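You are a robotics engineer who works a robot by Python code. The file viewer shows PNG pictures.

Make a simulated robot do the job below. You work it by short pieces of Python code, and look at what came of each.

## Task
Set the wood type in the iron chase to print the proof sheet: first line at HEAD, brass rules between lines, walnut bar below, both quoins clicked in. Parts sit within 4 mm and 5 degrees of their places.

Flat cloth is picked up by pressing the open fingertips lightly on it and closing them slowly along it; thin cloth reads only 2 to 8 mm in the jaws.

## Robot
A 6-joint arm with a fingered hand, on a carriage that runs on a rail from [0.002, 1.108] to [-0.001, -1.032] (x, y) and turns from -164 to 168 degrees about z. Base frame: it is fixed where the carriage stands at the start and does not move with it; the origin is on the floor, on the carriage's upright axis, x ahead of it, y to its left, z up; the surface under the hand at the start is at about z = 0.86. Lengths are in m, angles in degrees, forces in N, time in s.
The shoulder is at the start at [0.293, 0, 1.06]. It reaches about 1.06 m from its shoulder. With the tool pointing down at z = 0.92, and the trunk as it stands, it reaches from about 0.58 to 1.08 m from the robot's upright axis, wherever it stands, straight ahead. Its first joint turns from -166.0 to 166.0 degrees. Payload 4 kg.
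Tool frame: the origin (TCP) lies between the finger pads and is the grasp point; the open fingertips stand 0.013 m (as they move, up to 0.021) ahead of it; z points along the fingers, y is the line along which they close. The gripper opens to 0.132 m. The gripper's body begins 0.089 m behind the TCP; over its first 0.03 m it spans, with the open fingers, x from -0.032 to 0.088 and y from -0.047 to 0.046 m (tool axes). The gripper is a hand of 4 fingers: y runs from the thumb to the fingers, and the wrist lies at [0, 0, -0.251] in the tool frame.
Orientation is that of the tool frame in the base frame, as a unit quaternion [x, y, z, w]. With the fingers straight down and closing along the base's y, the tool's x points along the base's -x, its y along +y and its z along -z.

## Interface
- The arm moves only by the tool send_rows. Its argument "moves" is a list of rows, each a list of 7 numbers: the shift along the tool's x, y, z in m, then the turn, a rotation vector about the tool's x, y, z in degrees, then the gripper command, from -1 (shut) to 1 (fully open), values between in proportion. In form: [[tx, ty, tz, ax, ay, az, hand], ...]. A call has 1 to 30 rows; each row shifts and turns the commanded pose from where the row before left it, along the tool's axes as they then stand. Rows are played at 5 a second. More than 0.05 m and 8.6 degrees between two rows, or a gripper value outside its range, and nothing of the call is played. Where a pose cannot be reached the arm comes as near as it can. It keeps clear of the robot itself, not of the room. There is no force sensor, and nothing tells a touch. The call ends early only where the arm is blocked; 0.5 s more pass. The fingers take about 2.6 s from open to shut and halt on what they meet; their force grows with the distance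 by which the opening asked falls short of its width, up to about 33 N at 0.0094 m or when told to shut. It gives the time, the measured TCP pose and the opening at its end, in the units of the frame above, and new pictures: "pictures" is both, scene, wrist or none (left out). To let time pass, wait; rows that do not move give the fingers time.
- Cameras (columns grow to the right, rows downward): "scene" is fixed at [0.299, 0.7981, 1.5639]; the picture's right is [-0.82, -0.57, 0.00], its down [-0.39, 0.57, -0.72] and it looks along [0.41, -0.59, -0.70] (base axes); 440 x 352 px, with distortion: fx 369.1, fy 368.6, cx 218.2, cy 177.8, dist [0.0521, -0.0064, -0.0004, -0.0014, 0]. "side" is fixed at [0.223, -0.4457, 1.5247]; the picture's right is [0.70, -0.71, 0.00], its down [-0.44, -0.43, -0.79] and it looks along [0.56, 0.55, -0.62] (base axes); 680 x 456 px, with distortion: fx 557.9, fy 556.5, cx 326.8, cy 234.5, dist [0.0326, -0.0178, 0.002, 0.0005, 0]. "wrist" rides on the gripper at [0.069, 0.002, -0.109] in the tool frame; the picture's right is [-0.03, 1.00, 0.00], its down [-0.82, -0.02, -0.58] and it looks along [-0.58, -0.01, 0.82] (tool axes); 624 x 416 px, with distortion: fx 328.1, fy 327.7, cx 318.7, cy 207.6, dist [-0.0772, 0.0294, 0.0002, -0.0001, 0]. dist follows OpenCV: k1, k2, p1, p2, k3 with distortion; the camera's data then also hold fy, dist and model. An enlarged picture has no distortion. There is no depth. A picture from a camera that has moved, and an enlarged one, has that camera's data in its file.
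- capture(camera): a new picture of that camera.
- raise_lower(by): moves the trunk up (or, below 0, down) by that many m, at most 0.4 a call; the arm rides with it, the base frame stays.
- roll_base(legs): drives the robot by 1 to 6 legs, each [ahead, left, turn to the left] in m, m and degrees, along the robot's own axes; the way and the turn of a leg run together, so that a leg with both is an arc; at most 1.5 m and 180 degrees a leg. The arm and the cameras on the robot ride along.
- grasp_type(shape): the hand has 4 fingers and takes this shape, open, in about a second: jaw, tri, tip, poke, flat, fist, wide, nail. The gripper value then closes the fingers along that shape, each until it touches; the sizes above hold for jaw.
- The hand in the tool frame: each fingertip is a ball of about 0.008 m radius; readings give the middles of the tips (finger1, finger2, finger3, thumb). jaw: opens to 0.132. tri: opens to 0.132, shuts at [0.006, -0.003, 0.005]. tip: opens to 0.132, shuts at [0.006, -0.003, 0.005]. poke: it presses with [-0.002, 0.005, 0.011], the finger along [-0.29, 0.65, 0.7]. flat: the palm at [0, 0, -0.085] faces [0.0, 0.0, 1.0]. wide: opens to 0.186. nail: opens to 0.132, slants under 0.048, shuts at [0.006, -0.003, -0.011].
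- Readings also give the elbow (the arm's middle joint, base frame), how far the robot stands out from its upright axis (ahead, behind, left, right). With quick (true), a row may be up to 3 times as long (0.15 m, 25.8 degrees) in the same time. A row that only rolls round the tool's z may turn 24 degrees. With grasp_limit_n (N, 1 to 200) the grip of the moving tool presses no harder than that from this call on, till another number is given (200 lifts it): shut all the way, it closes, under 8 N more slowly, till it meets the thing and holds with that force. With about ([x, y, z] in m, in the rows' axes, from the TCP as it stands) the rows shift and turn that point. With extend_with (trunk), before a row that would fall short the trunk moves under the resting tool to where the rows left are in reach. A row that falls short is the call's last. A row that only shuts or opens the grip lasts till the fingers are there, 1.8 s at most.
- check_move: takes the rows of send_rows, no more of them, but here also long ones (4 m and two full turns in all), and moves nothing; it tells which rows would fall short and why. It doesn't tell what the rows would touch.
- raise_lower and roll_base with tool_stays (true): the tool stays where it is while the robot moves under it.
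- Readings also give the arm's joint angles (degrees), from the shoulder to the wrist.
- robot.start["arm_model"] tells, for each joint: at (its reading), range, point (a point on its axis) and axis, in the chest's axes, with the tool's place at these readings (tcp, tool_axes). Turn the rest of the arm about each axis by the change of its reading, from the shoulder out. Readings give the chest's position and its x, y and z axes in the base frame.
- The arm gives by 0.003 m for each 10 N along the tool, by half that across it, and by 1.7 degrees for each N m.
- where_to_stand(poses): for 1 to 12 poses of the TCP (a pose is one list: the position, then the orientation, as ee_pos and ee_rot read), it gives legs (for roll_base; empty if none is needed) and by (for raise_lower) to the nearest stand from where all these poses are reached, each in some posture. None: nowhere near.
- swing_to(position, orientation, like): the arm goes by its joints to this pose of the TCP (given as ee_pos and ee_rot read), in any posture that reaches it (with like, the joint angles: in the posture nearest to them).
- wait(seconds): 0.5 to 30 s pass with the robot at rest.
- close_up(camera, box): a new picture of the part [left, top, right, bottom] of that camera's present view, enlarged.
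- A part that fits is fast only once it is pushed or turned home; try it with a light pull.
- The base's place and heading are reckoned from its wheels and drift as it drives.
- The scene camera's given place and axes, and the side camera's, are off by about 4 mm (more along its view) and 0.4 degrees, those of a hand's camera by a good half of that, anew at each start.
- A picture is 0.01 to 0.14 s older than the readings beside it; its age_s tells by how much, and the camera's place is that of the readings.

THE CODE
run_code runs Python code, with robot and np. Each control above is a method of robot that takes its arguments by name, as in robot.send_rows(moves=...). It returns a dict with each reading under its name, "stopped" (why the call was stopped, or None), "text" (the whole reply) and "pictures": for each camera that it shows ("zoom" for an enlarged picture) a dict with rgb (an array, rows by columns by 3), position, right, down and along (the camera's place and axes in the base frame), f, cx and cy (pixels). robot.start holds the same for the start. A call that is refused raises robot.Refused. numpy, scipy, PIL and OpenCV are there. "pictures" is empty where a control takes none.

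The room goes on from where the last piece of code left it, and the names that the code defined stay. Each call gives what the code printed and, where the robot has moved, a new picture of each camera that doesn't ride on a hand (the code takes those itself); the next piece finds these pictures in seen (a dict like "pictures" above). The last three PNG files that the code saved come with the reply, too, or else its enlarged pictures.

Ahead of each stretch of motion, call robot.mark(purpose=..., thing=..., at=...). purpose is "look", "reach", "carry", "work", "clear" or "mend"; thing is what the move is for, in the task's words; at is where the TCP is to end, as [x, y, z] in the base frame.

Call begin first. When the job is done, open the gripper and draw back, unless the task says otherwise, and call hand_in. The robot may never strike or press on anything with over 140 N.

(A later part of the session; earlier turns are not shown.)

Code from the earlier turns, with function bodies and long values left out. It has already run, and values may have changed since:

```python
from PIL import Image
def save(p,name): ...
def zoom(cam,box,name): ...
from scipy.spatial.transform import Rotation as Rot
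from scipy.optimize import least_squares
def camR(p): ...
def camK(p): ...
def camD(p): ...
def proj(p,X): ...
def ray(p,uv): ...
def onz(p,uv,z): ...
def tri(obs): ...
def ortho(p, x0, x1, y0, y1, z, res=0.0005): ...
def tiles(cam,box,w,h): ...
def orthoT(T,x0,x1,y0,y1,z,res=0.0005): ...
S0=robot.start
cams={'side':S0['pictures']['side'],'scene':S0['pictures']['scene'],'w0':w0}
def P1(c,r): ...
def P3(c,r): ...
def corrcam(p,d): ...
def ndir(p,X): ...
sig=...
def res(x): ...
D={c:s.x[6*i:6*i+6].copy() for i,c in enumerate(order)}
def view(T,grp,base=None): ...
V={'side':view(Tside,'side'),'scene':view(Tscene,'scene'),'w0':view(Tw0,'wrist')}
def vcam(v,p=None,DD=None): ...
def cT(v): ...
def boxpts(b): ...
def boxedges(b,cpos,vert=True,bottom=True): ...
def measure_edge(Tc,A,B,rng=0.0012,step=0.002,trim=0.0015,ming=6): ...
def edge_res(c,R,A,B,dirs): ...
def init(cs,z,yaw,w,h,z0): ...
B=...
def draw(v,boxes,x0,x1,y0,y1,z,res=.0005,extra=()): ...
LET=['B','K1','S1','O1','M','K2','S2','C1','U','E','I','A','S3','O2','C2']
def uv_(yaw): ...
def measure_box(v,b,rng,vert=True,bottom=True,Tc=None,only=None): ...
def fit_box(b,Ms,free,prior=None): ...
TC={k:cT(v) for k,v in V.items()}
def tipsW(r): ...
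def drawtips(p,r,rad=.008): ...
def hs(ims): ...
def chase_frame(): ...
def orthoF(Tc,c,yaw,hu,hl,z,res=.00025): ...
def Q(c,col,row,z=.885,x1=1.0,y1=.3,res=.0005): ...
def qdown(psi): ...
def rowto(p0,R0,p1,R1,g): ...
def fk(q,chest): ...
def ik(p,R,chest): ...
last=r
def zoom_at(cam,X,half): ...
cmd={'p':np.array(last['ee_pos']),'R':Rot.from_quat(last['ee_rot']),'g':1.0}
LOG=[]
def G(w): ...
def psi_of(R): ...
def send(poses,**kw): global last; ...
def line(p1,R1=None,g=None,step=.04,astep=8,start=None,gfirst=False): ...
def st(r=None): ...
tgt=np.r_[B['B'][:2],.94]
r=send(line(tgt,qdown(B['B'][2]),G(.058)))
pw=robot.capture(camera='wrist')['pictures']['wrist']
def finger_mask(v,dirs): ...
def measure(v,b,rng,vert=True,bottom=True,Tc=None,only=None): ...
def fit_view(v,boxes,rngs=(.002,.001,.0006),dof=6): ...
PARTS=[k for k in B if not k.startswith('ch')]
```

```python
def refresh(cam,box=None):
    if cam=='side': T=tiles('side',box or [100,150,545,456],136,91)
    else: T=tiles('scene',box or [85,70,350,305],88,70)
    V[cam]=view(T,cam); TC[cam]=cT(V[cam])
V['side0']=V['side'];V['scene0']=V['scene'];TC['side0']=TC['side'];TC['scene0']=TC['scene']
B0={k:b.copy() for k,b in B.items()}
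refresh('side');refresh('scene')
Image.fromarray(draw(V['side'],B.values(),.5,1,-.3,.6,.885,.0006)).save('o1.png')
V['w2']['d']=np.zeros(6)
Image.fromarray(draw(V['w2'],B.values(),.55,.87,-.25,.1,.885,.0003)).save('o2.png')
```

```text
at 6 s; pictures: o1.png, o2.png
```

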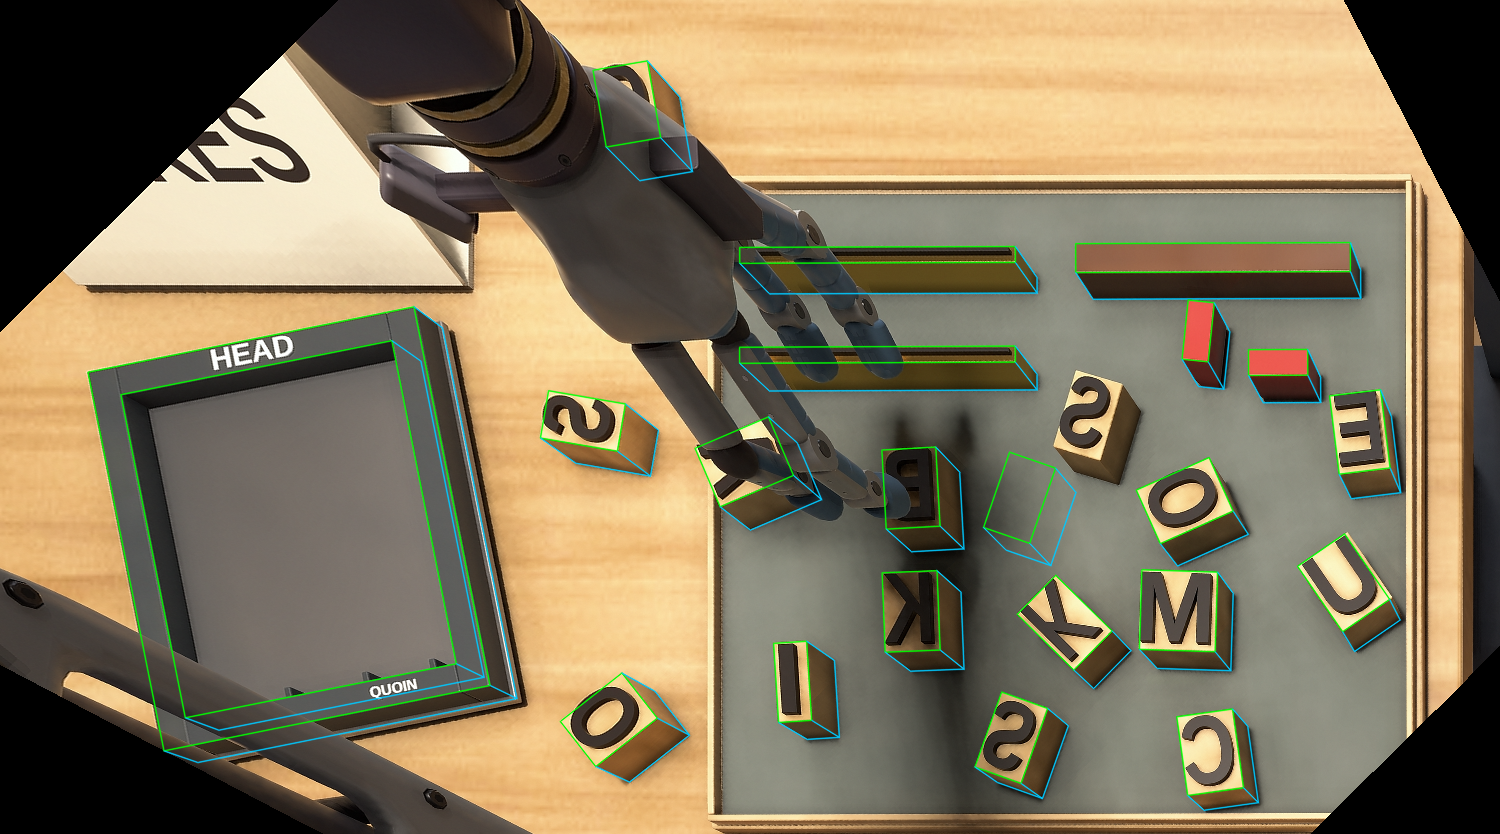

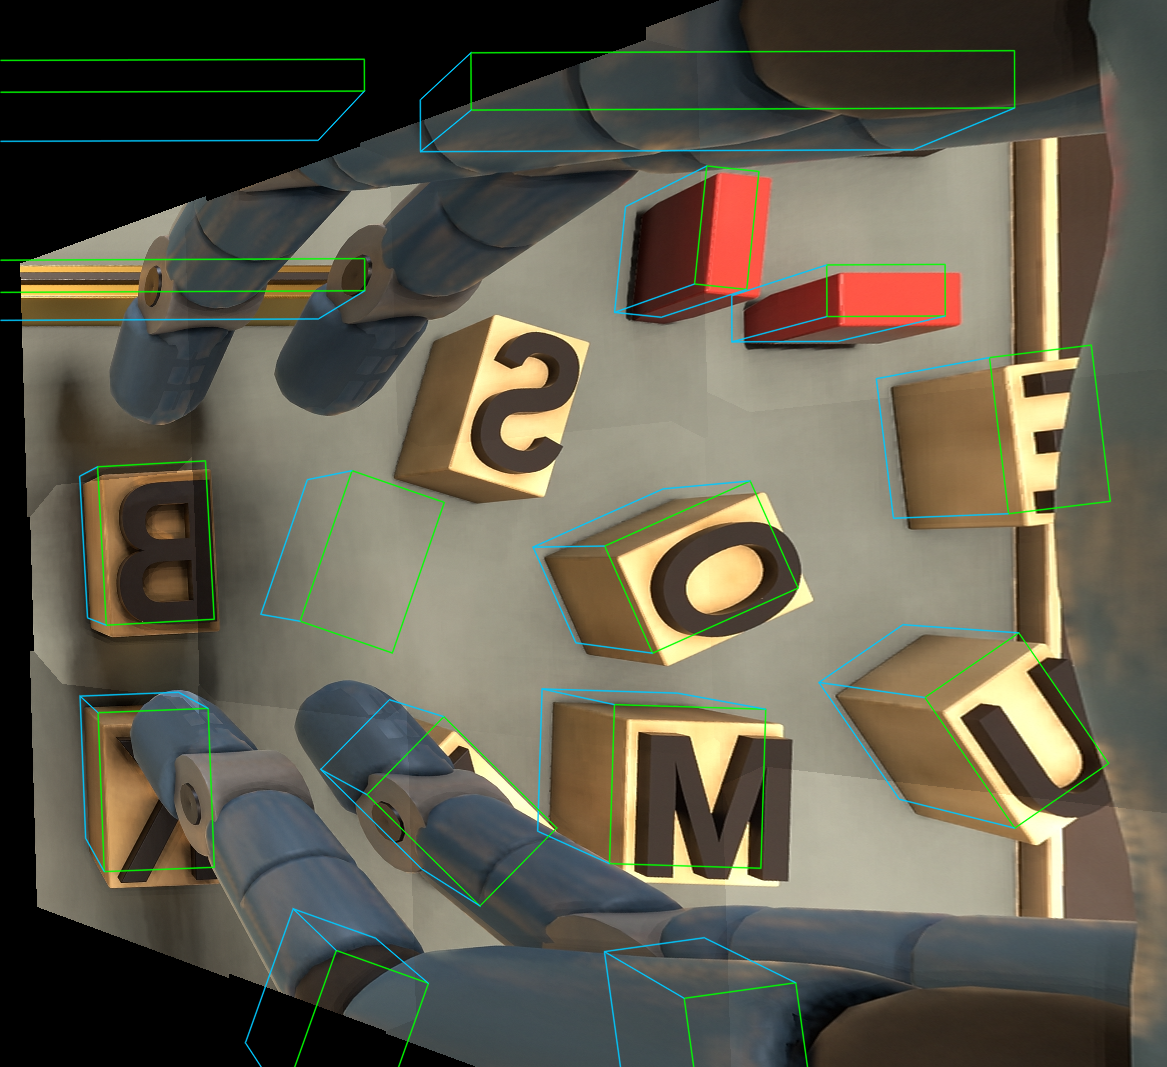

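```python
pairs=[((628,719),(614,704)),((782,724),(766,709)),((778,885),(761,868)),((624,881),(610,863)),((618,557),(605,546)),((766,492),(751,481)),((813,600),(798,588)),((666,665),(653,653)),((839,273),(827,264)),((960,326),(944,316)),((101,475),(97,467)),((210,469),(205,461)),((110,636),(106,625)),((110,888),(104,871)),((717,172),(707,166))]
P2=lambda c,r: np.array([.87-r*.0003,.1-c*.0003,.885])
c0=vcam(V['w2'])
def f(d):
    c=corrcam(V['w2']['base'],D['wrist']+d)
    return np.concatenate([(ndir(c,P2(*m))-ndir(c0,P2(*o)))*.2/.0004 for o,m in pairs]+[d/np.array([.003]*3+[.01]*3)])
V['w2']['d']=least_squares(f,np.zeros(6),x_scale=.001).x
B['S1'][:2]=[1-(371+463)/2*.0006,.6-(1076+1099)/2*.0006]
for rng in (.002,.001,.0007):
    B['S1'],e,n=fit_box(B['S1'],[(V[n],measure(V[n],B['S1'],rng,True,True,TC[n])) for n in ('side','scene')],[0,1,2])
print(B['S1'],e)
print(fit_view(V['w2'],[B[k] for k in PARTS],(.001,.0006)),V['w2']['d']*[1e3,1e3,1e3,57.3,57.3,57.3])
# joint fit
def joint(spec,rng=.0006):
    """spec: {view:{box name: box key in JB}}"""
    global D
    M={}
    for n,ks in spec.items():
        Tc=cT(V[n])
        for k in ks:
            ch=k.startswith('ch')
            M[n,k]=measure(V[n],JB[k],rng,not ch,not ch,Tc)
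    keys=list(JB); wv=[n for n in spec if V[n]['grp']=='wrist']
    sg={'side':sig['side'],'scene':sig['scene'],'wrist':sig['w0']}
    grp=['side','scene','wrist']; sv=np.array([.0003]*3+[np.radians(.08)]*3)
    nb=18+6*len(wv)
    x0=np.concatenate([D[g] for g in grp]+[V[n].get('d',np.zeros(6)) for n in wv]+[JB[k] for k in keys])
    tray=[k for k in keys if JB[k][5]>.884 and k[0]!='q']
    def f(x,pattern=False):
        DD={g:x[6*i:6*i+6] for i,g in enumerate(grp)}; dv={n:x[18+6*i:24+6*i] for i,n in enumerate(wv)}
        bs={k:x[nb+7*i:nb+7*i+7] for i,k in enumerate(keys)}; P={k:boxpts(b) for k,b in bs.items()}
        cs={n:corrcam(V[n]['base'],DD[V[n]['grp']]+dv.get(n,0)) for n in spec}; Rs={n:camR(c) for n,c in cs.items()}
        r=[DD[g]/sg[g] for g in grp]+[dv[n]/sv for n in wv]
        zt=np.array([bs[k][5] for k in tray]); r.append((zt-zt.mean())/.00005)
        r.append(np.array([(bs[k][6]-JB[k][6])/.002 for k in keys]))
        for (n,k),m in M.items():
            for i,j,d in m:
                e=edge_res(cs[n],Rs[n],P[k][i],P[k][j],d)/.00015
                e=np.sign(e)*np.sqrt(np.log1p(e*e))
                r.append(e*(1 if i<4 and j<4 else .4)*.5)
        return np.concatenate(r)
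    xs=np.concatenate([np.full(nb,.001)]+[[.001,.001,1,.001,.001,.001,.001]]*len(keys))
    s=least_squares(f,x0,x_scale=xs,max_nfev=25); x=s.x
    for i,g in enumerate(grp): D[g]=x[6*i:6*i+6].copy(); print(g,D[g]*[1e3,1e3,1e3,57.3,57.3,57.3])
    for i,n in enumerate(wv): V[n]['d']=x[18+6*i:24+6*i].copy(); print(n,V[n]['d']*[1e3,1e3,1e3,57.3,57.3,57.3])
    for i,k in enumerate(keys): JB[k]=x[nb+7*i:nb+7*i+7].copy()
    print('cost',s.cost,len(s.fun))
JB={k:b.copy() for k,b in B.items()}; JB['S1old']=B0['S1'].copy()
old=[k for k in JB if k!='S1']
import time;t=time.time()
spec={'side0':old,'scene0':old,'w0':[k for k in old if k[:2]!='ch'],'w1':[k for k in old if k[:2]!='ch'],'w2':PARTS,'side':['S1']}
joint(spec);print(time.time()-t)
for k in JB: print(k,JB[k])
```

```text
[  0.751   -0.0526 -16.5863   0.0293   0.0478   0.885    0.8656] 0.07845373963436947
(np.float64(0.09701589072724683), 484) [ 2.0489 -2.1076  2.3587  0.1235 -0.3351 -0.0639]
side [ 0.1685  3.0407 13.4681 -0.3272 -0.0528  0.0301]
scene [ 2.6476  1.4217 10.6014  0.1894 -0.3218 -0.044 ]
wrist [ 1.6281 -1.6783  3.2172  0.012  -0.1742 -0.0494]
w0 [-0.1702 -0.2481 -0.3756 -0.094  -0.0294 -0.022 ]
w1 [ 0.1893  0.5098 -0.0331  0.0337 -0.0144 -0.0184]
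w2 [ 0.0172 -0.2988  0.4408  0.0614  0.026   0.0353]
cost 446.737877779711 9871
225.29929661750793
B [0.7065 0.0532 3.363  0.0319 0.0473 0.885  0.8658]
K1 [0.6333 0.0529 2.3458 0.0325 0.0472 0.885  0.8658]
S1 [  0.7497  -0.0515 -16.3766   0.0292   0.0474   0.885    0.8658]
O1 [  0.6992  -0.1089 -65.8685   0.0349   0.0473   0.885    0.8658]
M [ 0.634  -0.1052 -1.6889  0.0451  0.0473  0.8849  0.8657]
K2 [   0.6267   -0.0379 -134.4323    0.0324    0.0471    0.885     0.8657]
S2 [  0.5584  -0.0066 160.5672   0.0291   0.0472   0.885    0.8657]
C1 [ 0.55   -0.1242  8.0248  0.0334  0.0472  0.8849  0.8656]
U [ 0.6506 -0.203  34.5717  0.0338  0.0472  0.8849  0.8656]
E [ 0.7402 -0.2124  7.0958  0.0305  0.0471  0.8849  0.8656]
I [0.5915 0.123  3.7345 0.0197 0.0471 0.8849 0.8657]
A [  0.7219   0.1521 -66.7745   0.0378   0.0473   0.8849   0.8657]
S3 [ 0.7533  0.2575 80.3881  0.0289  0.0471  0.8759  0.8565]
O2 [  0.5736   0.2413 -51.7854   0.0346   0.047    0.8759   0.8566]
C2 [0.944  0.2318 9.9952 0.0332 0.0471 0.8759 0.8566]
bar [ 0.8456 -0.1241  0.2756  0.1637  0.0171  0.8828  0.8656]
q2 [ 0.7815 -0.1639  0.1364  0.0353  0.0155  0.8847  0.8658]
q1 [ 0.8001 -0.1164 84.1573  0.0354  0.0156  0.8848  0.8659]
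r1 [0.7855 0.0734 0.317  0.1635 0.0095 0.885  0.8656]
r2 [0.8447 0.0736 0.2733 0.1637 0.0094 0.885  0.8657]
chI [ 0.6889  0.4357 11.3953  0.1665  0.1986  0.8746  0.8612]
chO [ 0.6891  0.4356 11.4167  0.2005  0.2326  0.8747  0.8612]
S1old [  0.7008  -0.011  -18.8914   0.0291   0.0473   0.885    0.8658]
at 6 s; pictures: none, as the robot has not moved
```

```python
for k in B: B[k]=JB[k].copy()
for n in ('side','scene','side0','scene0'): TC[n]=cT(V[n])
TILT=28
def qlean(psi,tilt=TILT,roll=0): return qdown(psi)*Rot.from_euler('y',tilt,degrees=True)*Rot.from_euler('x',roll,degrees=True)
print(qlean(0).as_matrix())
PIN=np.array([-.0187,0,.0048])
chest=np.array(last['chest position'])
for k in LET:
    for a in (0,180):
        R=qlean(B[k][2]+a); out=[]
        for dz in (0,.05):
            p=np.r_[B[k][:2],B[k][5]-.004+dz]-R.apply(PIN)
            q,e=ik(p,R,chest); out.append(np.round(q[[0,1,3,4,5,6]]))
        print(k,a,out)
c,u,l=chase_frame()
for a in (0,180):
  for uu,ll in ((.05,-.066),(.05,.066),(-.09,-.066),(-.09,.066)):
    R=qlean(11.4+a); p=np.r_[c+u*uu+l*ll,.878]-R.apply(PIN); print(a,uu,ll,np.round(ik(p,R,chest)[0][[0,1,3,4,5,6]]))
```

```text
[[ 0.      1.      0.    ]
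 [ 0.8829  0.      0.4695]
 [ 0.4695  0.     -0.8829]]
B 0 [array([  7.,   8., 126.,  33.,  57., -32.]), array([  7.,   4., 122.,  31.,  64., -27.])]
B 180 [array([ -22.,   10.,  123.,  -31.,   61., -143.]), array([ -22.,    6.,  119.,  -29.,   68., -147.])]
K1 0 [array([  9.,  -1., 137.,  34.,  56., -34.]), array([  9.,  -6., 132.,  31.,  63., -28.])]
K1 180 [array([ -27.,    2.,  133.,  -29.,   61., -137.]), array([ -27.,   -3.,  129.,  -27.,   69., -142.])]
S1 0 [array([ 21.,  11., 121.,  35.,  55., -26.]), array([ 21.,   8., 117.,  32.,  62., -21.])]
S1 180 [array([  -6.,   15.,  115.,  -29.,   64., -141.]), array([  -6.,   12.,  111.,  -27.,   71., -145.])]
O1 0 [array([ 28.,  -1., 137.,  42.,  34.,   5.]), array([ 28.,  -6., 132.,  34.,  41.,  14.])]
O1 180 [array([   8.,   17.,  112.,  -15.,   75., -115.]), array([   8.,   14.,  108.,  -15.,   82., -117.])]
M 0 [array([ 34.,   5., 129.,  26.,  64., -48.]), array([ 34.,   1., 125.,  25.,  72., -44.])]
M 180 [array([  0.,  -2., 137., -37.,  52., 207.]), array([  0.,  -7., 133., -33.,  59., 200.])]
K2 0 [array([ -9., -13., 148., -41.,  35., 175.]), array([ -9., -18., 143., -33.,  43., 165.])]
K2 180 [array([ 16.,   8., 126.,  14.,  72., -69.]), array([ 16.,   4., 122.,  13.,  80., -67.])]
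S2 0 [array([ -18.,   -6.,  141.,  -24.,   65., -128.]), array([ -18.,  -11.,  137.,  -23.,   73., -132.])]
S2 180 [array([ 27., -14., 149.,  35.,  55., -30.]), array([ 27., -20., 144.,  31.,  64., -24.])]
C1 0 [array([ 43.,   0., 135.,  19.,  68., -61.]), array([ 43.,  -4., 131.,  18.,  77., -58.])]
C1 180 [array([  6., -16., 150., -39.,  46., 194.]), array([  6., -22., 145., -34.,  55., 186.])]
U 0 [array([ 36.,  18., 111.,   9.,  78., -75.]), array([ 36.,  15., 107.,   9.,  85., -74.])]
U 180 [array([ 23.,  -5., 140., -37.,  25., 153.]), array([ 23.,  -9., 136., -28.,  33., 143.])]
E 0 [array([ 36.,  24., 102.,  21.,  75., -52.]), array([ 36.,  21.,  98.,  20.,  82., -50.])]
E 180 [array([ 15.,  11., 122., -39.,  43., 186.]), array([ 15.,   7., 118., -35.,  50., 180.])]
I 0 [array([ -4.,  -7., 143.,  37.,  51., -25.]), array([ -4., -12., 138.,  33.,  59., -18.])]
I 180 [array([ -40.,    2.,  133.,  -25.,   65., -129.]), array([ -40.,   -2.,  129.,  -23.,   73., -133.])]
A 0 [array([-20.,  -1., 136.,   5.,  17.,  82.]), array([-20.,  -5., 132.,   4.,  26.,  84.])]
A 180 [array([-21.,  24., 102.,  -1.,  82., -92.]), array([-21.,  21.,  99.,  -1.,  89., -92.])]
S3 0 [array([-24.,  30.,  92.,  15.,  82., -62.]), array([-24.,  28.,  88.,  15.,  88., -60.])]
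S3 180 [array([-40.,  12., 121., -40.,  34., 170.]), array([-40.,   9., 117., -33.,  40., 163.])]
O2 0 [array([-46., -10., 148., -13.,  15., 109.]), array([-46., -16., 143.,  -8.,  26., 104.])]
O2 180 [array([-42.,  15., 117.,   2.,  76., -87.]), array([-42.,  11., 113.,   2.,  83., -87.])]
C2 0 [array([-11.,  39.,  76.,  31.,  67., -11.]), array([-11.,  37.,  72.,  30.,  72.,  -8.])]
C2 180 [array([ -29.,   45.,   66.,  -27.,   80., -154.]), array([ -29.,   43.,   61.,  -26.,   86., -157.])]
0 0.05 -0.066 [-32.  23. 103.  36.  49.  -2.]
0 0.05 0.066 [-44.  30.  91.  33.  47.  12.]
0 -0.09 -0.066 [-39.   9. 125.  40.  40.  -3.]
0 -0.09 0.066 [-53.  17. 113.  36.  36.  14.]
180 0.05 -0.066 [ -50.   36.   81.  -22.   82. -135.]
180 0.05 0.066 [ -58.   50.   55.  -19.   96. -132.]
180 -0.09 -0.066 [ -59.   23.  103.  -19.   76. -124.]
180 -0.09 0.066 [ -67.   36.   81.  -15.   87. -120.]
at 6 s; pictures: none, as the robot has not moved
```

```python
def pose_pin(X,psi,tilt=TILT,roll=0):
    R=qlean(psi,tilt,roll); return np.array(X,float)-R.apply(PIN),R
def pin_now(r=None):
    r=r or last; T=tipsW(r); return (T[1]+T[2])/2
b=B['B']
p,R=pose_pin([*b[:2],b[5]+.022],b[2])
r=send(line(p,R,G(.054),astep=7)); st(); print(pin_now(),tipsW(r))
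def wview(box=(160,60,480,330),w=156,h=104):
    v=view(tiles('wrist',list(box),w,h),'wrist'); v['r']=last; v['d']=np.zeros(6); return v
def showhand(half=.07,dz=0):
    pw=robot.capture(camera='wrist')['pictures']['wrist']; Image.fromarray(drawtips(corrcam(pw,D['wrist']),last)).save('z1.png')
    zs=[zoom_at(c,pin_now()+[0,0,dz],half) for c in ('side','scene')]
    Image.fromarray(hs([drawtips(z,last) for z in zs])).save('z2.png'); return zs
zs3=showhand()
V['w3']=wview((100,0,540,416))
Image.fromarray(draw(V['w3'],B.values(),.6,.82,-.08,.16,.885,.00025)).save('o1.png')
```

```text
t 7.1 pos [0.7045 0.067  0.9199] err mm [-1.13 -0.47 -0.09] psi 3.34 rot err [-0.31  0.16 -0.14] w 0.0539
   tips [[0.017, 0.0359, 0.0051], [-0.0178, 0.0354, 0.0047], [-0.0181, -0.0349, 0.0049], [0.0178, -0.0352, 0.0049]] chest [0.3191, -0.0004, 0.9306]
[0.7056 0.0535 0.9072] [[0.7393 0.0865 0.9236]
 [0.7407 0.0556 0.9076]
 [0.6705 0.0513 0.9068]
 [0.6683 0.0829 0.9238]]
at 7 s; pictures: scene, side, z1.png, z2.png, o1.png
```

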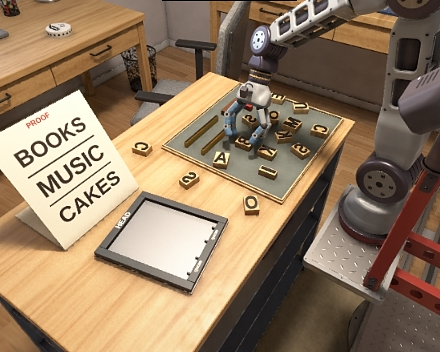

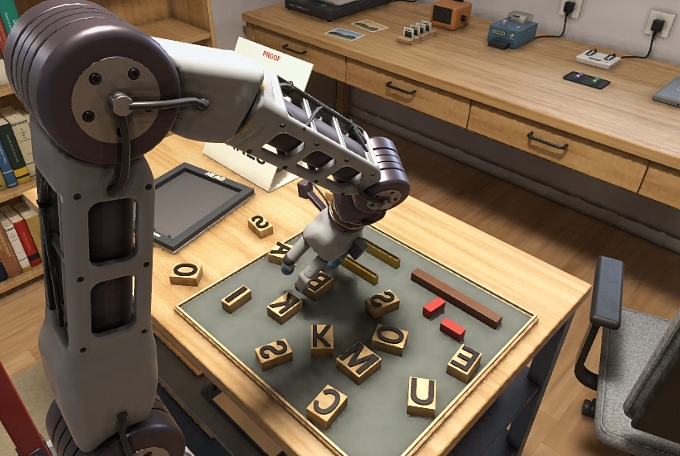

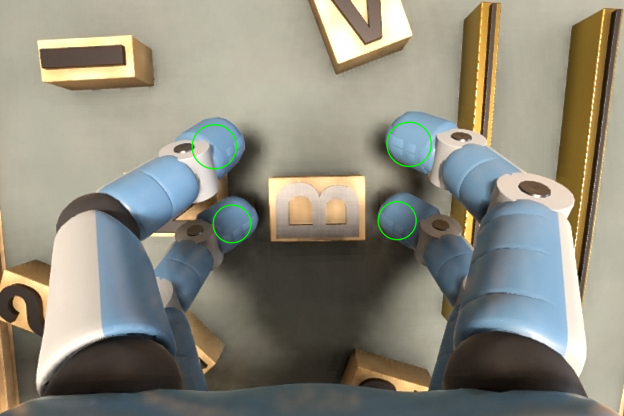

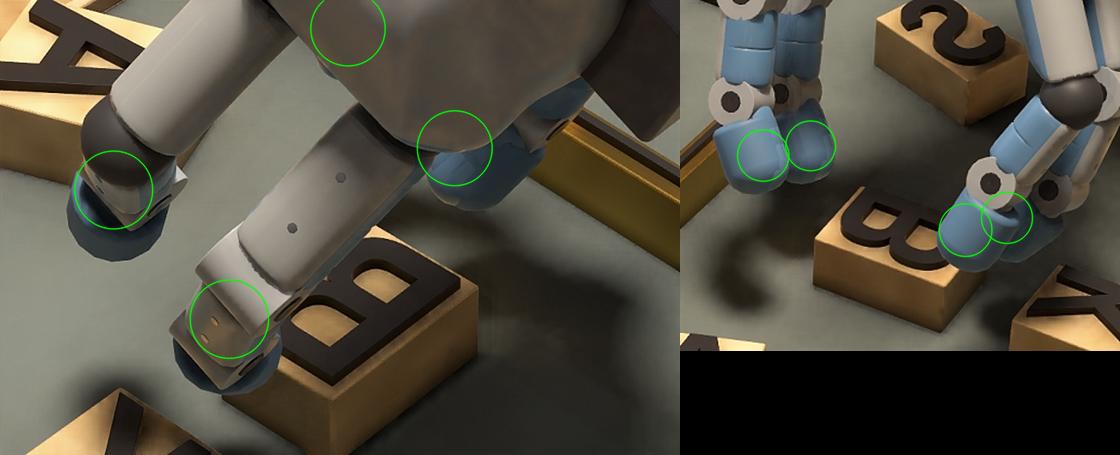

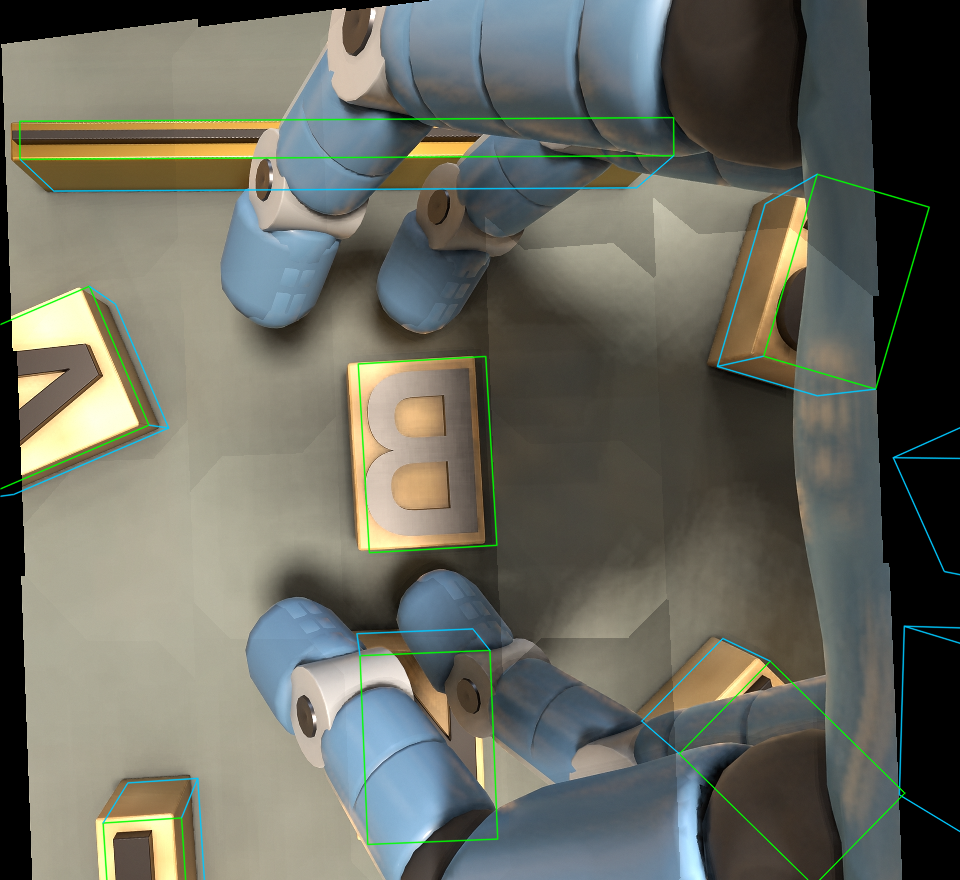

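```python
def shift_view(v,dW):
    # things appear shifted by dW (base frame) against the model
    v['d'][:3]+=camR(v['base'])@(-np.array(dW))
V['w3']['d']=np.zeros(6); shift_view(V['w3'],[0,.0026,0])
print(fit_view(V['w3'],[B[k] for k in ('B','A','I','r1')],(.0012,.0007,.0005)),V['w3']['d']*[1e3,1e3,1e3,57.3,57.3,57.3])
EM={}
def store(n,boxes,rng=.0005):
    Tc=cT(V[n]); EM[n]=[]
    for b in boxes:
        P=boxpts(b)
        for i,j,d in measure(V[n],b,rng,False,False,Tc):
            c=vcam(V[n]); e=edge_res(c,camR(c),P[i],P[j],d); d=d[np.abs(e)<.0004]
            if len(d)>3: EM[n].append((P[i],P[j],d))
    print(n,len(EM[n]))
store('w0',[JB[k] for k in old if k[:2]!='ch']);store('w1',[JB[k] for k in old if k[:2]!='ch']);store('w2',[B[k] for k in PARTS]);store('w3',[B[k] for k in ('B','A','I','r1')])
C0=np.array([.7,.1,.885])
def sim(s,X): return C0+s[:3]+(1+s[4])*(X-C0)@Rot.from_rotvec([0,0,s[3]]).as_matrix().T
def handeye(svp=.0004,sva=.1):
    ns=list(EM); sv=np.array([svp]*3+[np.radians(sva)]*3)
    def f(x):
        s=x[:5]; m=x[5:11]; r=[m/np.array(sig['w0']),s/[.01,.01,.01,.02,.02]]
        for i,n in enumerate(ns):
            d=x[11+6*i:17+6*i]; c=corrcam(V[n]['base'],m+d); R=camR(c); r.append(d/sv)
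            for A_,B_,dd in EM[n]: r.append(edge_res(c,R,sim(s,A_),sim(s,B_),dd)/.00015/np.sqrt(len(dd)))
        return np.concatenate(r)
    x0=np.r_[np.zeros(5),D['wrist'],np.zeros(6*len(ns))]
    s=least_squares(f,x0,x_scale=.001); x=s.x
    sd=np.sqrt(np.diag(np.linalg.inv(s.jac.T@s.jac)))
    U=np.array([1e3,1e3,1e3,57.3,57.3,57.3])
    print('sim',x[:5]*[1e3,1e3,1e3,57.3,100],'+-',sd[:5]*[1e3,1e3,1e3,57.3,100]); print('mount',x[5:11]*U,'+-',sd[5:11]*U)
    for i,n in enumerate(ns): print(n,x[11+6*i:17+6*i]*U)
    print('cost',s.cost)
    return x
xh=handeye()
print(V['w3']['base']['position'], Rot.from_quat(last['ee_rot']).inv().apply(V['w3']['base']['position']-np.array(last['ee_pos'])))
for n in EM: print(n,Rot.from_quat(V[n]['r']['ee_rot']).inv().apply(V[n]['base']['position']-np.array(V[n]['r']['ee_pos'])))
```

```text
(np.float64(0.041113712863034994), 202) [ 0.2532  2.9127 -0.7721 -0.0784  0.236  -0.0376]
w0 32
w1 21
w2 33
w3 12
sim [ 0.1416  1.5334  3.7975 -0.2534  0.4222] +- [0.8253 0.6634 1.2388 0.1834 0.2592]
mount [ 1.9078 -0.116  -1.6935  0.0116 -0.0208 -0.2652] +- [0.8763 0.7899 1.1554 0.0648 0.1081 0.1588]
w0 [-0.1286 -0.1183 -0.4496 -0.0897 -0.047  -0.0187]
w1 [ 0.3057  0.3652  0.2523  0.0439 -0.024   0.0001]
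w2 [-0.0148 -0.5183  0.6872  0.0433  0.0071  0.0387]
w3 [-0.086   0.2667 -0.5199  0.0044  0.0606 -0.0626]
cost 33.195866342329744
[0.7057 0.0759 1.0476] [ 0.068   0.0025 -0.1084]
w0 [ 0.0683  0.0025 -0.1071]
w1 [ 0.0697  0.0014 -0.1082]
w2 [ 0.0677  0.0009 -0.1102]
w3 [ 0.068   0.0025 -0.1084]
at 7 s; pictures: none, as the robot has not moved
```

```python
for n in EM:
    Rt=Rot.from_quat(V[n]['r']['ee_rot']); Rc=Rot.from_matrix(camR(V[n]['base']).T)
    print(n,np.degrees((Rt.inv()*Rc).as_rotvec()), [np.array(t['position']) for t in V[n]['T'][:3]])
MR=Rot.concatenate([Rot.from_quat(V[n]['r']['ee_rot']).inv()*Rot.from_matrix(camR(V[n]['base']).T) for n in EM]).mean()
MP=np.array([.069,.002,-.109])
def from_ee(p,r,pos=True,rot=True):
    q=dict(p); R=Rot.from_quat(r['ee_rot'])
    if pos: q['position']=np.array(r['ee_pos'])+R.apply(MP)
    if rot: q['right'],q['down'],q['along']=(R*MR).as_matrix().T
    return q
orig={n:V[n]['base'] for n in EM}
for pos,rot in ((1,0),(1,1)):
    for n in EM: V[n]['base']=from_ee(orig[n],V[n]['r'],pos,rot)
    print('---',pos,rot); handeye()
for n in EM: V[n]['base']=orig[n]
```

```text
w0 [-27.509  -28.2149  88.1397] [array([ 0.6477, -0.2168,  1.204 ]), array([ 0.6477, -0.2168,  1.204 ]), array([ 0.6477, -0.2168,  1.204 ])]
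w1 [-27.5955 -28.0803  88.1481] [array([ 0.6467, -0.2178,  1.0757]), array([ 0.6467, -0.2178,  1.0757]), array([ 0.6467, -0.2178,  1.0757])]
w2 [-27.374  -28.0247  88.4203] [array([0.7033, 0.1218, 1.0492]), array([0.7033, 0.1218, 1.0492]), array([0.7033, 0.1218, 1.0492])]
w3 [-27.4536 -28.2279  88.0944] [array([0.7057, 0.0759, 1.0476]), array([0.7057, 0.0759, 1.0476]), array([0.7057, 0.0759, 1.0476])]
--- 1 0
sim [-0.7644  2.6524  2.4859 -0.0336  1.1987] +- [0.8274 0.6647 1.2404 0.1827 0.2595]
mount [ 0.5615 -0.3595 -1.4581  0.0178 -0.1254 -0.0804] +- [0.8784 0.7916 1.1565 0.0647 0.1078 0.1583]
w0 [ 0.1794 -0.037   0.1639 -0.0594 -0.0621 -0.0255]
w1 [-0.2141 -0.1557  0.0138 -0.0118  0.035   0.0376]
w2 [-0.4938  0.1891 -0.3089  0.0762  0.008   0.0341]
w3 [ 0.5511 -0.0108  0.1053 -0.0021 -0.001  -0.059 ]
cost 30.464148748139166
--- 1 1
sim [-0.4952  2.602   2.8746 -0.0914  1.1605] +- [0.8275 0.6644 1.2337 0.1823 0.2595]
mount [ 0.781  -0.0917 -1.7055 -0.0089 -0.0909 -0.1294] +- [0.8779 0.7893 1.1523 0.0647 0.1076 0.158 ]
w0 [ 0.1078 -0.0004  0.2044  0.0081 -0.0429  0.0337]
w1 [-0.1375 -0.1477 -0.097   0.0285 -0.0351  0.0666]
w2 [-0.4416  0.1377 -0.2656 -0.0464  0.0624 -0.1386]
w3 [0.5026 0.0067 0.1279 0.0083 0.001  0.0176]
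cost 31.011327205057597
at 7 s; pictures: none, as the robot has not moved
```

```python
def from_ee(p,r):
    q=dict(p); R=Rot.from_quat(r['ee_rot'])
    q['position']=np.array(r['ee_pos'])+R.apply(MP)
    Rm=Rot.concatenate([R*MR,Rot.from_matrix(camR(p).T)]).mean()
    q['right'],q['down'],q['along']=Rm.as_matrix().T
    return q
for n in EM:
    V[n]['T']=[from_ee(t,V[n]['r']) for t in V[n]['T']]; V[n]['base']=V[n]['T'][0]
def apply_he(x):
    global EM
    s=x[:5]; D['wrist']=x[5:11].copy()
    for i,n in enumerate(EM): V[n]['d']=x[11+6*i:17+6*i].copy(); EM[n]=[(sim(s,a),sim(s,b),d) for a,b,d in EM[n]]
    for dct in (B,JB):
        for k,b in dct.items():
            t=sim(s,np.array([b[0],b[1],b[5]])); z0=sim(s,np.array([b[0],b[1],b[6]]))[2]
            dct[k]=np.array([t[0],t[1],b[2]+np.degrees(s[3]),b[3]*(1+s[4]),b[4]*(1+s[4]),t[2],z0])
    for g in ('side','scene'):
        c=corrcam(cams[g],D[g]); R0=camR(cams[g]); R=camR(c)@Rot.from_rotvec([0,0,-s[3]]).as_matrix()
        D[g]=np.r_[R0@(sim(s,c['position'])-cams[g]['position']),Rot.from_matrix(R@R0.T).as_rotvec()]
        print(g,D[g]*[1e3,1e3,1e3,57.3,57.3,57.3])
    for n in ('side','scene','side0','scene0'): TC[n]=cT(V[n])
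apply_he(handeye())
def wview(box=(160,60,480,330),w=156,h=104):
    v=view([from_ee(t,last) for t in tiles('wrist',list(box),w,h)],'wrist'); v['r']=last; v['d']=np.zeros(6); return v
def wzoom(box,v=None):
    z=robot.close_up(camera='wrist',box=list(box))['pictures']['zoom']
    return corrcam(from_ee(z,last),D['wrist']+(v['d'] if v else 0))
T=tipsW(last)
ft=[wzoom((150,95,330,260),V['w3']),wzoom((330,95,510,260),V['w3']),zoom_at('scene',T[0]*.5+T[1]*.5,.035),zoom_at('scene',T[2]*.5+T[3]*.5,.035),zoom_at('side',T[2]*.5+T[3]*.5,.05),zoom_at('side',T[1],.05)]
Image.fromarray(hs([drawtips(z,last) for z in ft[:2]])).save('z1.png')
Image.fromarray(hs([drawtips(z,last) for z in ft[2:4]])).save('z2.png')
Image.fromarray(hs([drawtips(z,last) for z in ft[4:]])).save('z3.png')
print(B['B'],B['chI'])
```

```text
sim [-0.6303  2.6274  2.68   -0.0625  1.1797] +- [0.8275 0.6645 1.237  0.1825 0.2595]
mount [ 0.6707 -0.2259 -1.582   0.0045 -0.1082 -0.1049] +- [0.8781 0.7905 1.1544 0.0647 0.1077 0.1581]
w0 [ 0.1435 -0.0186  0.184  -0.0257 -0.0525  0.0041]
w1 [-0.1757 -0.1517 -0.0415  0.0084 -0.0001  0.0521]
w2 [-0.4676  0.1632 -0.2874  0.0149  0.0352 -0.0523]
w3 [ 0.5267 -0.0019  0.1167  0.0031  0.     -0.0207]
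cost 29.71845576501204
side [-2.3062 -0.5476  1.6643 -0.3272 -0.1021 -0.0082]
scene [ 0.0758  2.0714 -5.2733  0.1895 -0.3665 -0.0876]
[0.7059 0.0553 3.3006 0.0323 0.0479 0.8877 0.8683] [ 0.6885  0.4423 11.3328  0.1684  0.2009  0.8772  0.8636]
at 7 s; pictures: z1.png, z2.png, z3.png
```

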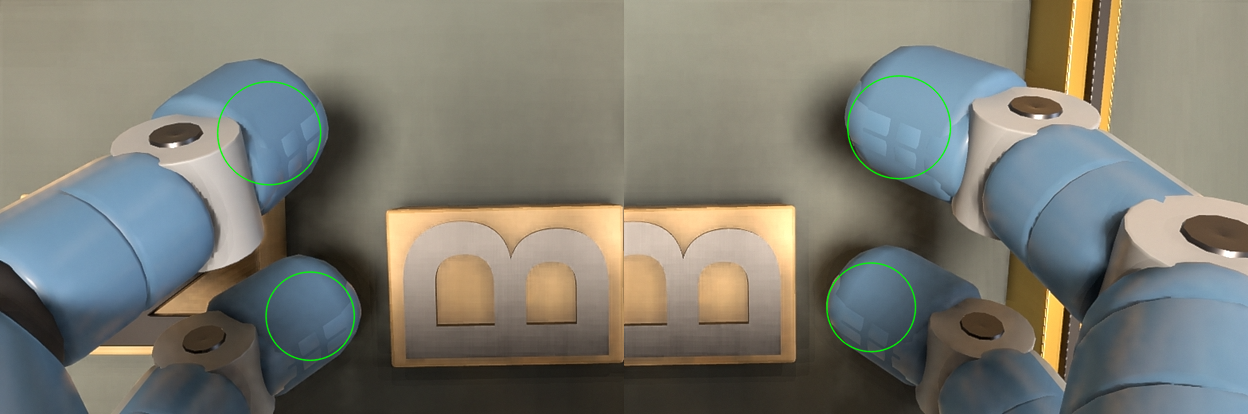

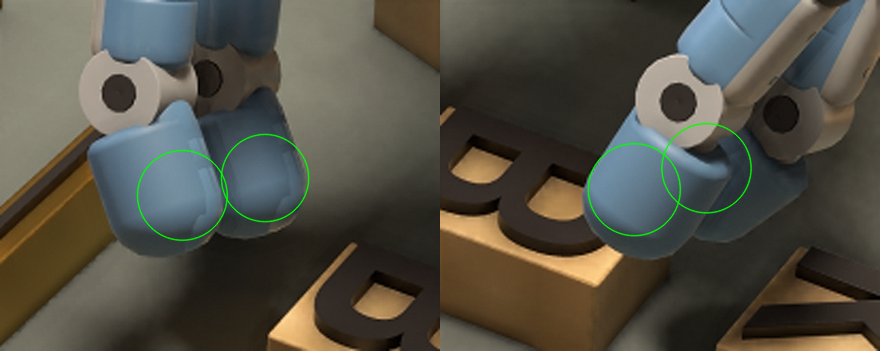

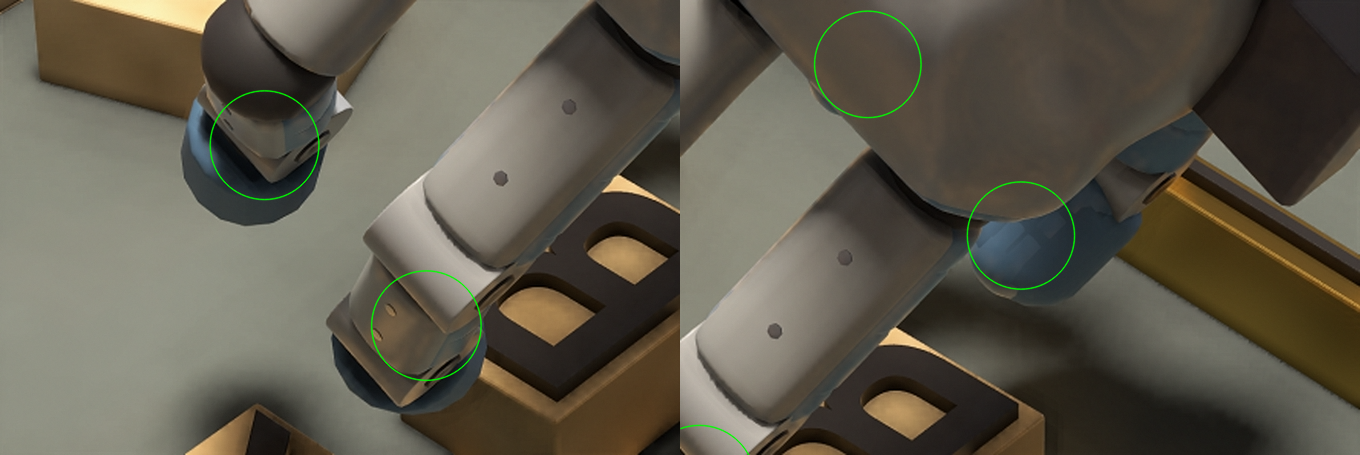

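```python
bias=np.array([-.0012,-.0001,-.0004])   # measured minus commanded
b=B['B']; ub=np.r_[uv_(b[2]),0]
X=np.r_[b[:2],b[5]-.0042]
p,R=pose_pin(X-bias+ub*.0013,b[2])
robot.mark(purpose='reach',thing='wood type B',at=[float(v) for v in p])
P_=line(p+[0,0,.016],R,step=.012)+line(p,R,start=(p+[0,0,.016],R,cmd['g']),step=.008)
P_+=[(p,R,cmd['g']),(p-ub*.0013,R,G(.043)),(p-ub*.0013,R,G(.043))]
r=send(P_); st(); print(pin_now(),X)
zs=showhand(.05)
v=wview(); V['w4']=v
Image.fromarray(draw(v,B.values(),.64,.77,-.02,.12,b[5],.00015)).save('o1.png')
```

```text
t 8.7 pos [0.7063 0.0701 0.8962] err mm [ 0.06  0.46 -0.67] psi 3.54 rot err [-0.08  0.01 -0.31] w 0.0384
   tips [[0.0179, 0.0172, 0.0028], [-0.0176, 0.0302, 0.0059], [-0.018, -0.03, 0.0047], [0.0184, -0.0223, 0.0034]] chest [0.319, -0.0004, 0.9307]
[0.7073 0.0569 0.8832] [0.7059 0.0553 0.8835]
at 9 s; pictures: scene, side, z1.png, z2.png, o1.png
```

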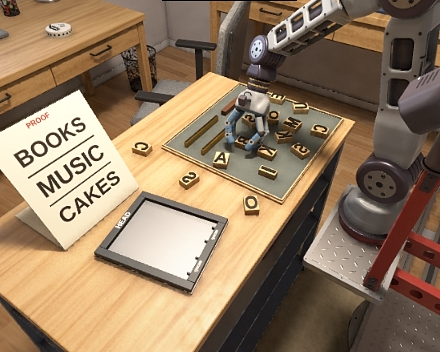

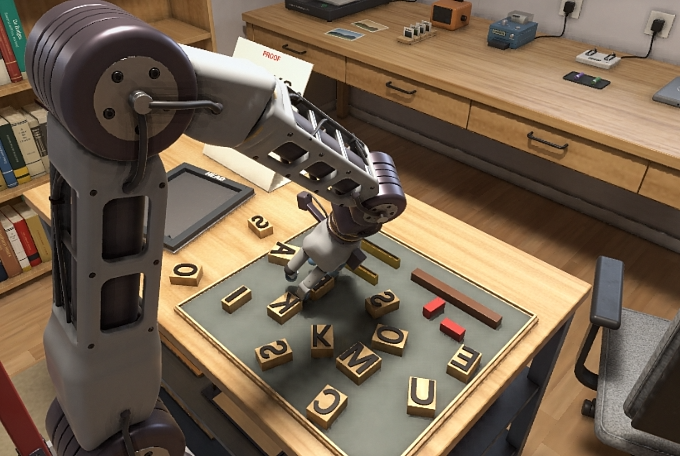

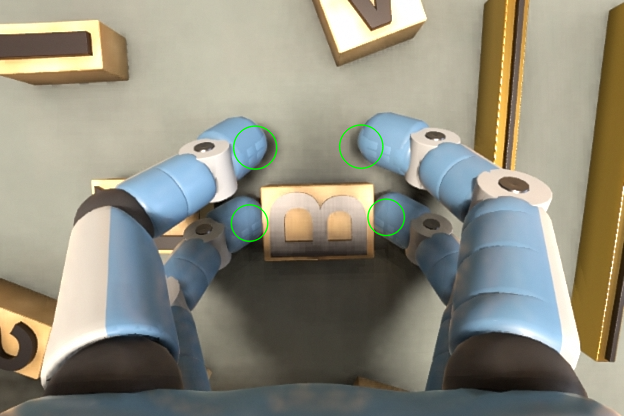

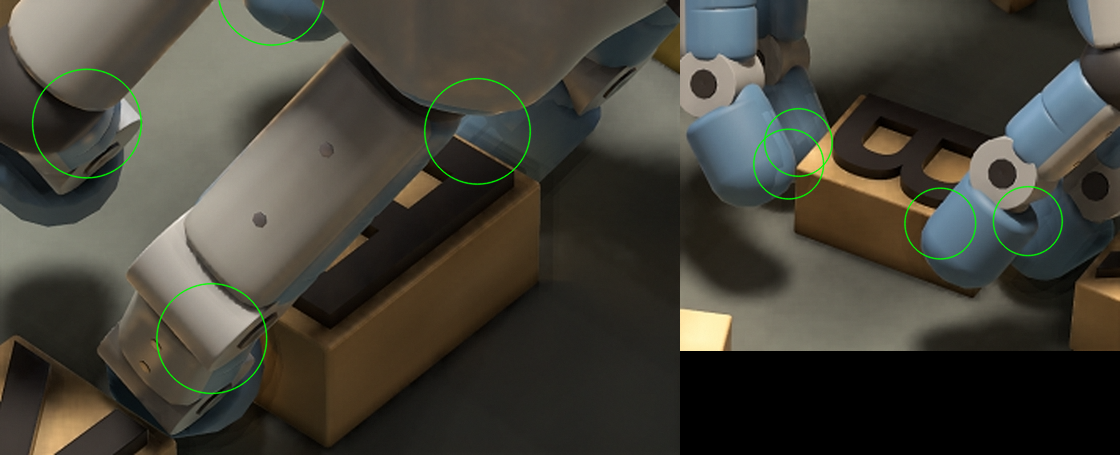

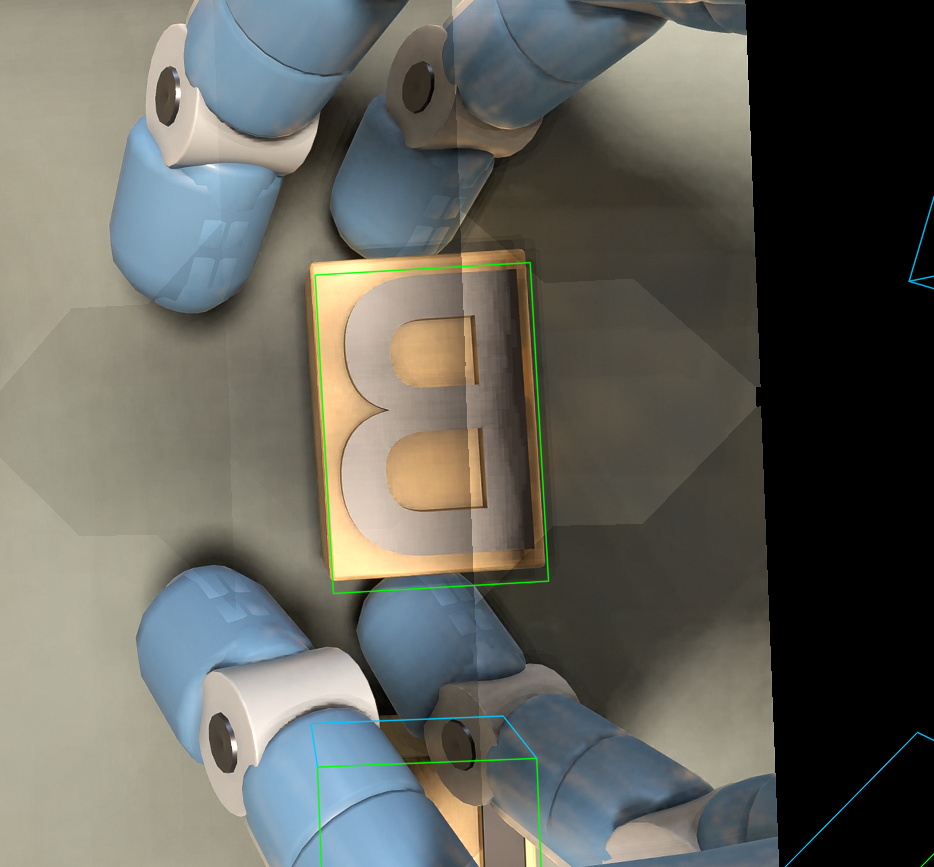

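```python
def glide(p1,R1,g=None,zclear=None,pre=(.010,.024),vmax=.047,amax=8.2,pin=PIN):
    """flowing move of the pinch point: rise, travel over zclear, sink to the end pose"""
    p0,R0=cmd['p'],cmd['R']; g=cmd['g'] if g is None else g
    a=p0+R0.apply(pin); b=np.array(p1)+R1.apply(pin)
    out=[(p0+[0,0,h],R0,cmd['g']) for h in pre]
    a=a+[0,0,pre[-1] if len(pre) else 0]
    zc=max(a[2],b[2]) if zclear is None else max(zclear,a[2],b[2])
    rv=(R1*R0.inv()).as_rotvec()
    # yaw by the long way where the wrist's range asks for it
    for n in range(2,31):
        t=np.arange(0,n+1)/n
        e=min(.5,1.6/n); s=np.where(t<e,t*t/(2*e),np.where(t>1-e,(1-e)-(1-t)**2/(2*e),t-e/2))/(1-e)
        X=a+np.outer(s,b-a)
        up=np.clip(t*n/1.6,0,1); dn=np.clip((1-t)*n/1.6,0,1)
        X[:,2]=zc-(zc-a[2])*(1-np.sin(up*np.pi/2))-(zc-b[2])*(1-np.sin(dn*np.pi/2))
        Rs=[Rot.from_rotvec(rv*si)*R0 for si in s]
        Ps=np.array([x-r_.apply(pin) for x,r_ in zip(X,Rs)])
        if np.linalg.norm(np.diff(Ps,axis=0),axis=1).max()<=vmax and np.diff(s).max()*np.degrees(np.linalg.norm(rv))<=amax: break
    return out+[(Ps[i],Rs[i],g) for i in range(1,n+1)]
CH=B['chI']; 
def chp(uu,ll,z):
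    c,u,l=chase_frame(); return np.r_[c+u*uu+l*ll,z]
ZF=CH[5]-.0132; print('floor',ZF)
HL=.0479
u1=CH[4]/2-.029-HL/2
X=chp(u1,-CH[3]/2+.0162+.004,ZF+.0152+.024)
p,R=pose_pin(X,CH[2])
robot.mark(purpose='carry',thing='wood type B',at=[float(v) for v in p-[0,0,.024]])
P_=glide(p,R,zclear=.925); print(len(P_))
r=send(P_); st(); print(pin_now(),X)
zs=showhand(.06)
v=wview((60,0,580,416)); V['w5']=v
Image.fromarray(draw(v,[B['chI'],B['chO']],.6,.83,.3,.56,CH[5],.00025)).save('o1.png')
```

```text
floor 0.8640035895651648
11
t 11.5 pos [0.7432 0.4012 0.9151] err mm [-1.7  -1.66 -1.12] psi 11.43 rot err [-0.09 -0.2  -0.15] w 0.0429
   tips [[0.0181, 0.0281, 0.0051], [-0.0176, 0.0302, 0.0059], [-0.018, -0.03, 0.0047], [0.018, -0.0283, 0.0045]] chest [0.319, -0.0004, 0.9307]
[0.746  0.3882 0.9021] [0.7477 0.3889 0.9032]
at 12 s; pictures: scene, side, z1.png, z2.png, o1.png
```

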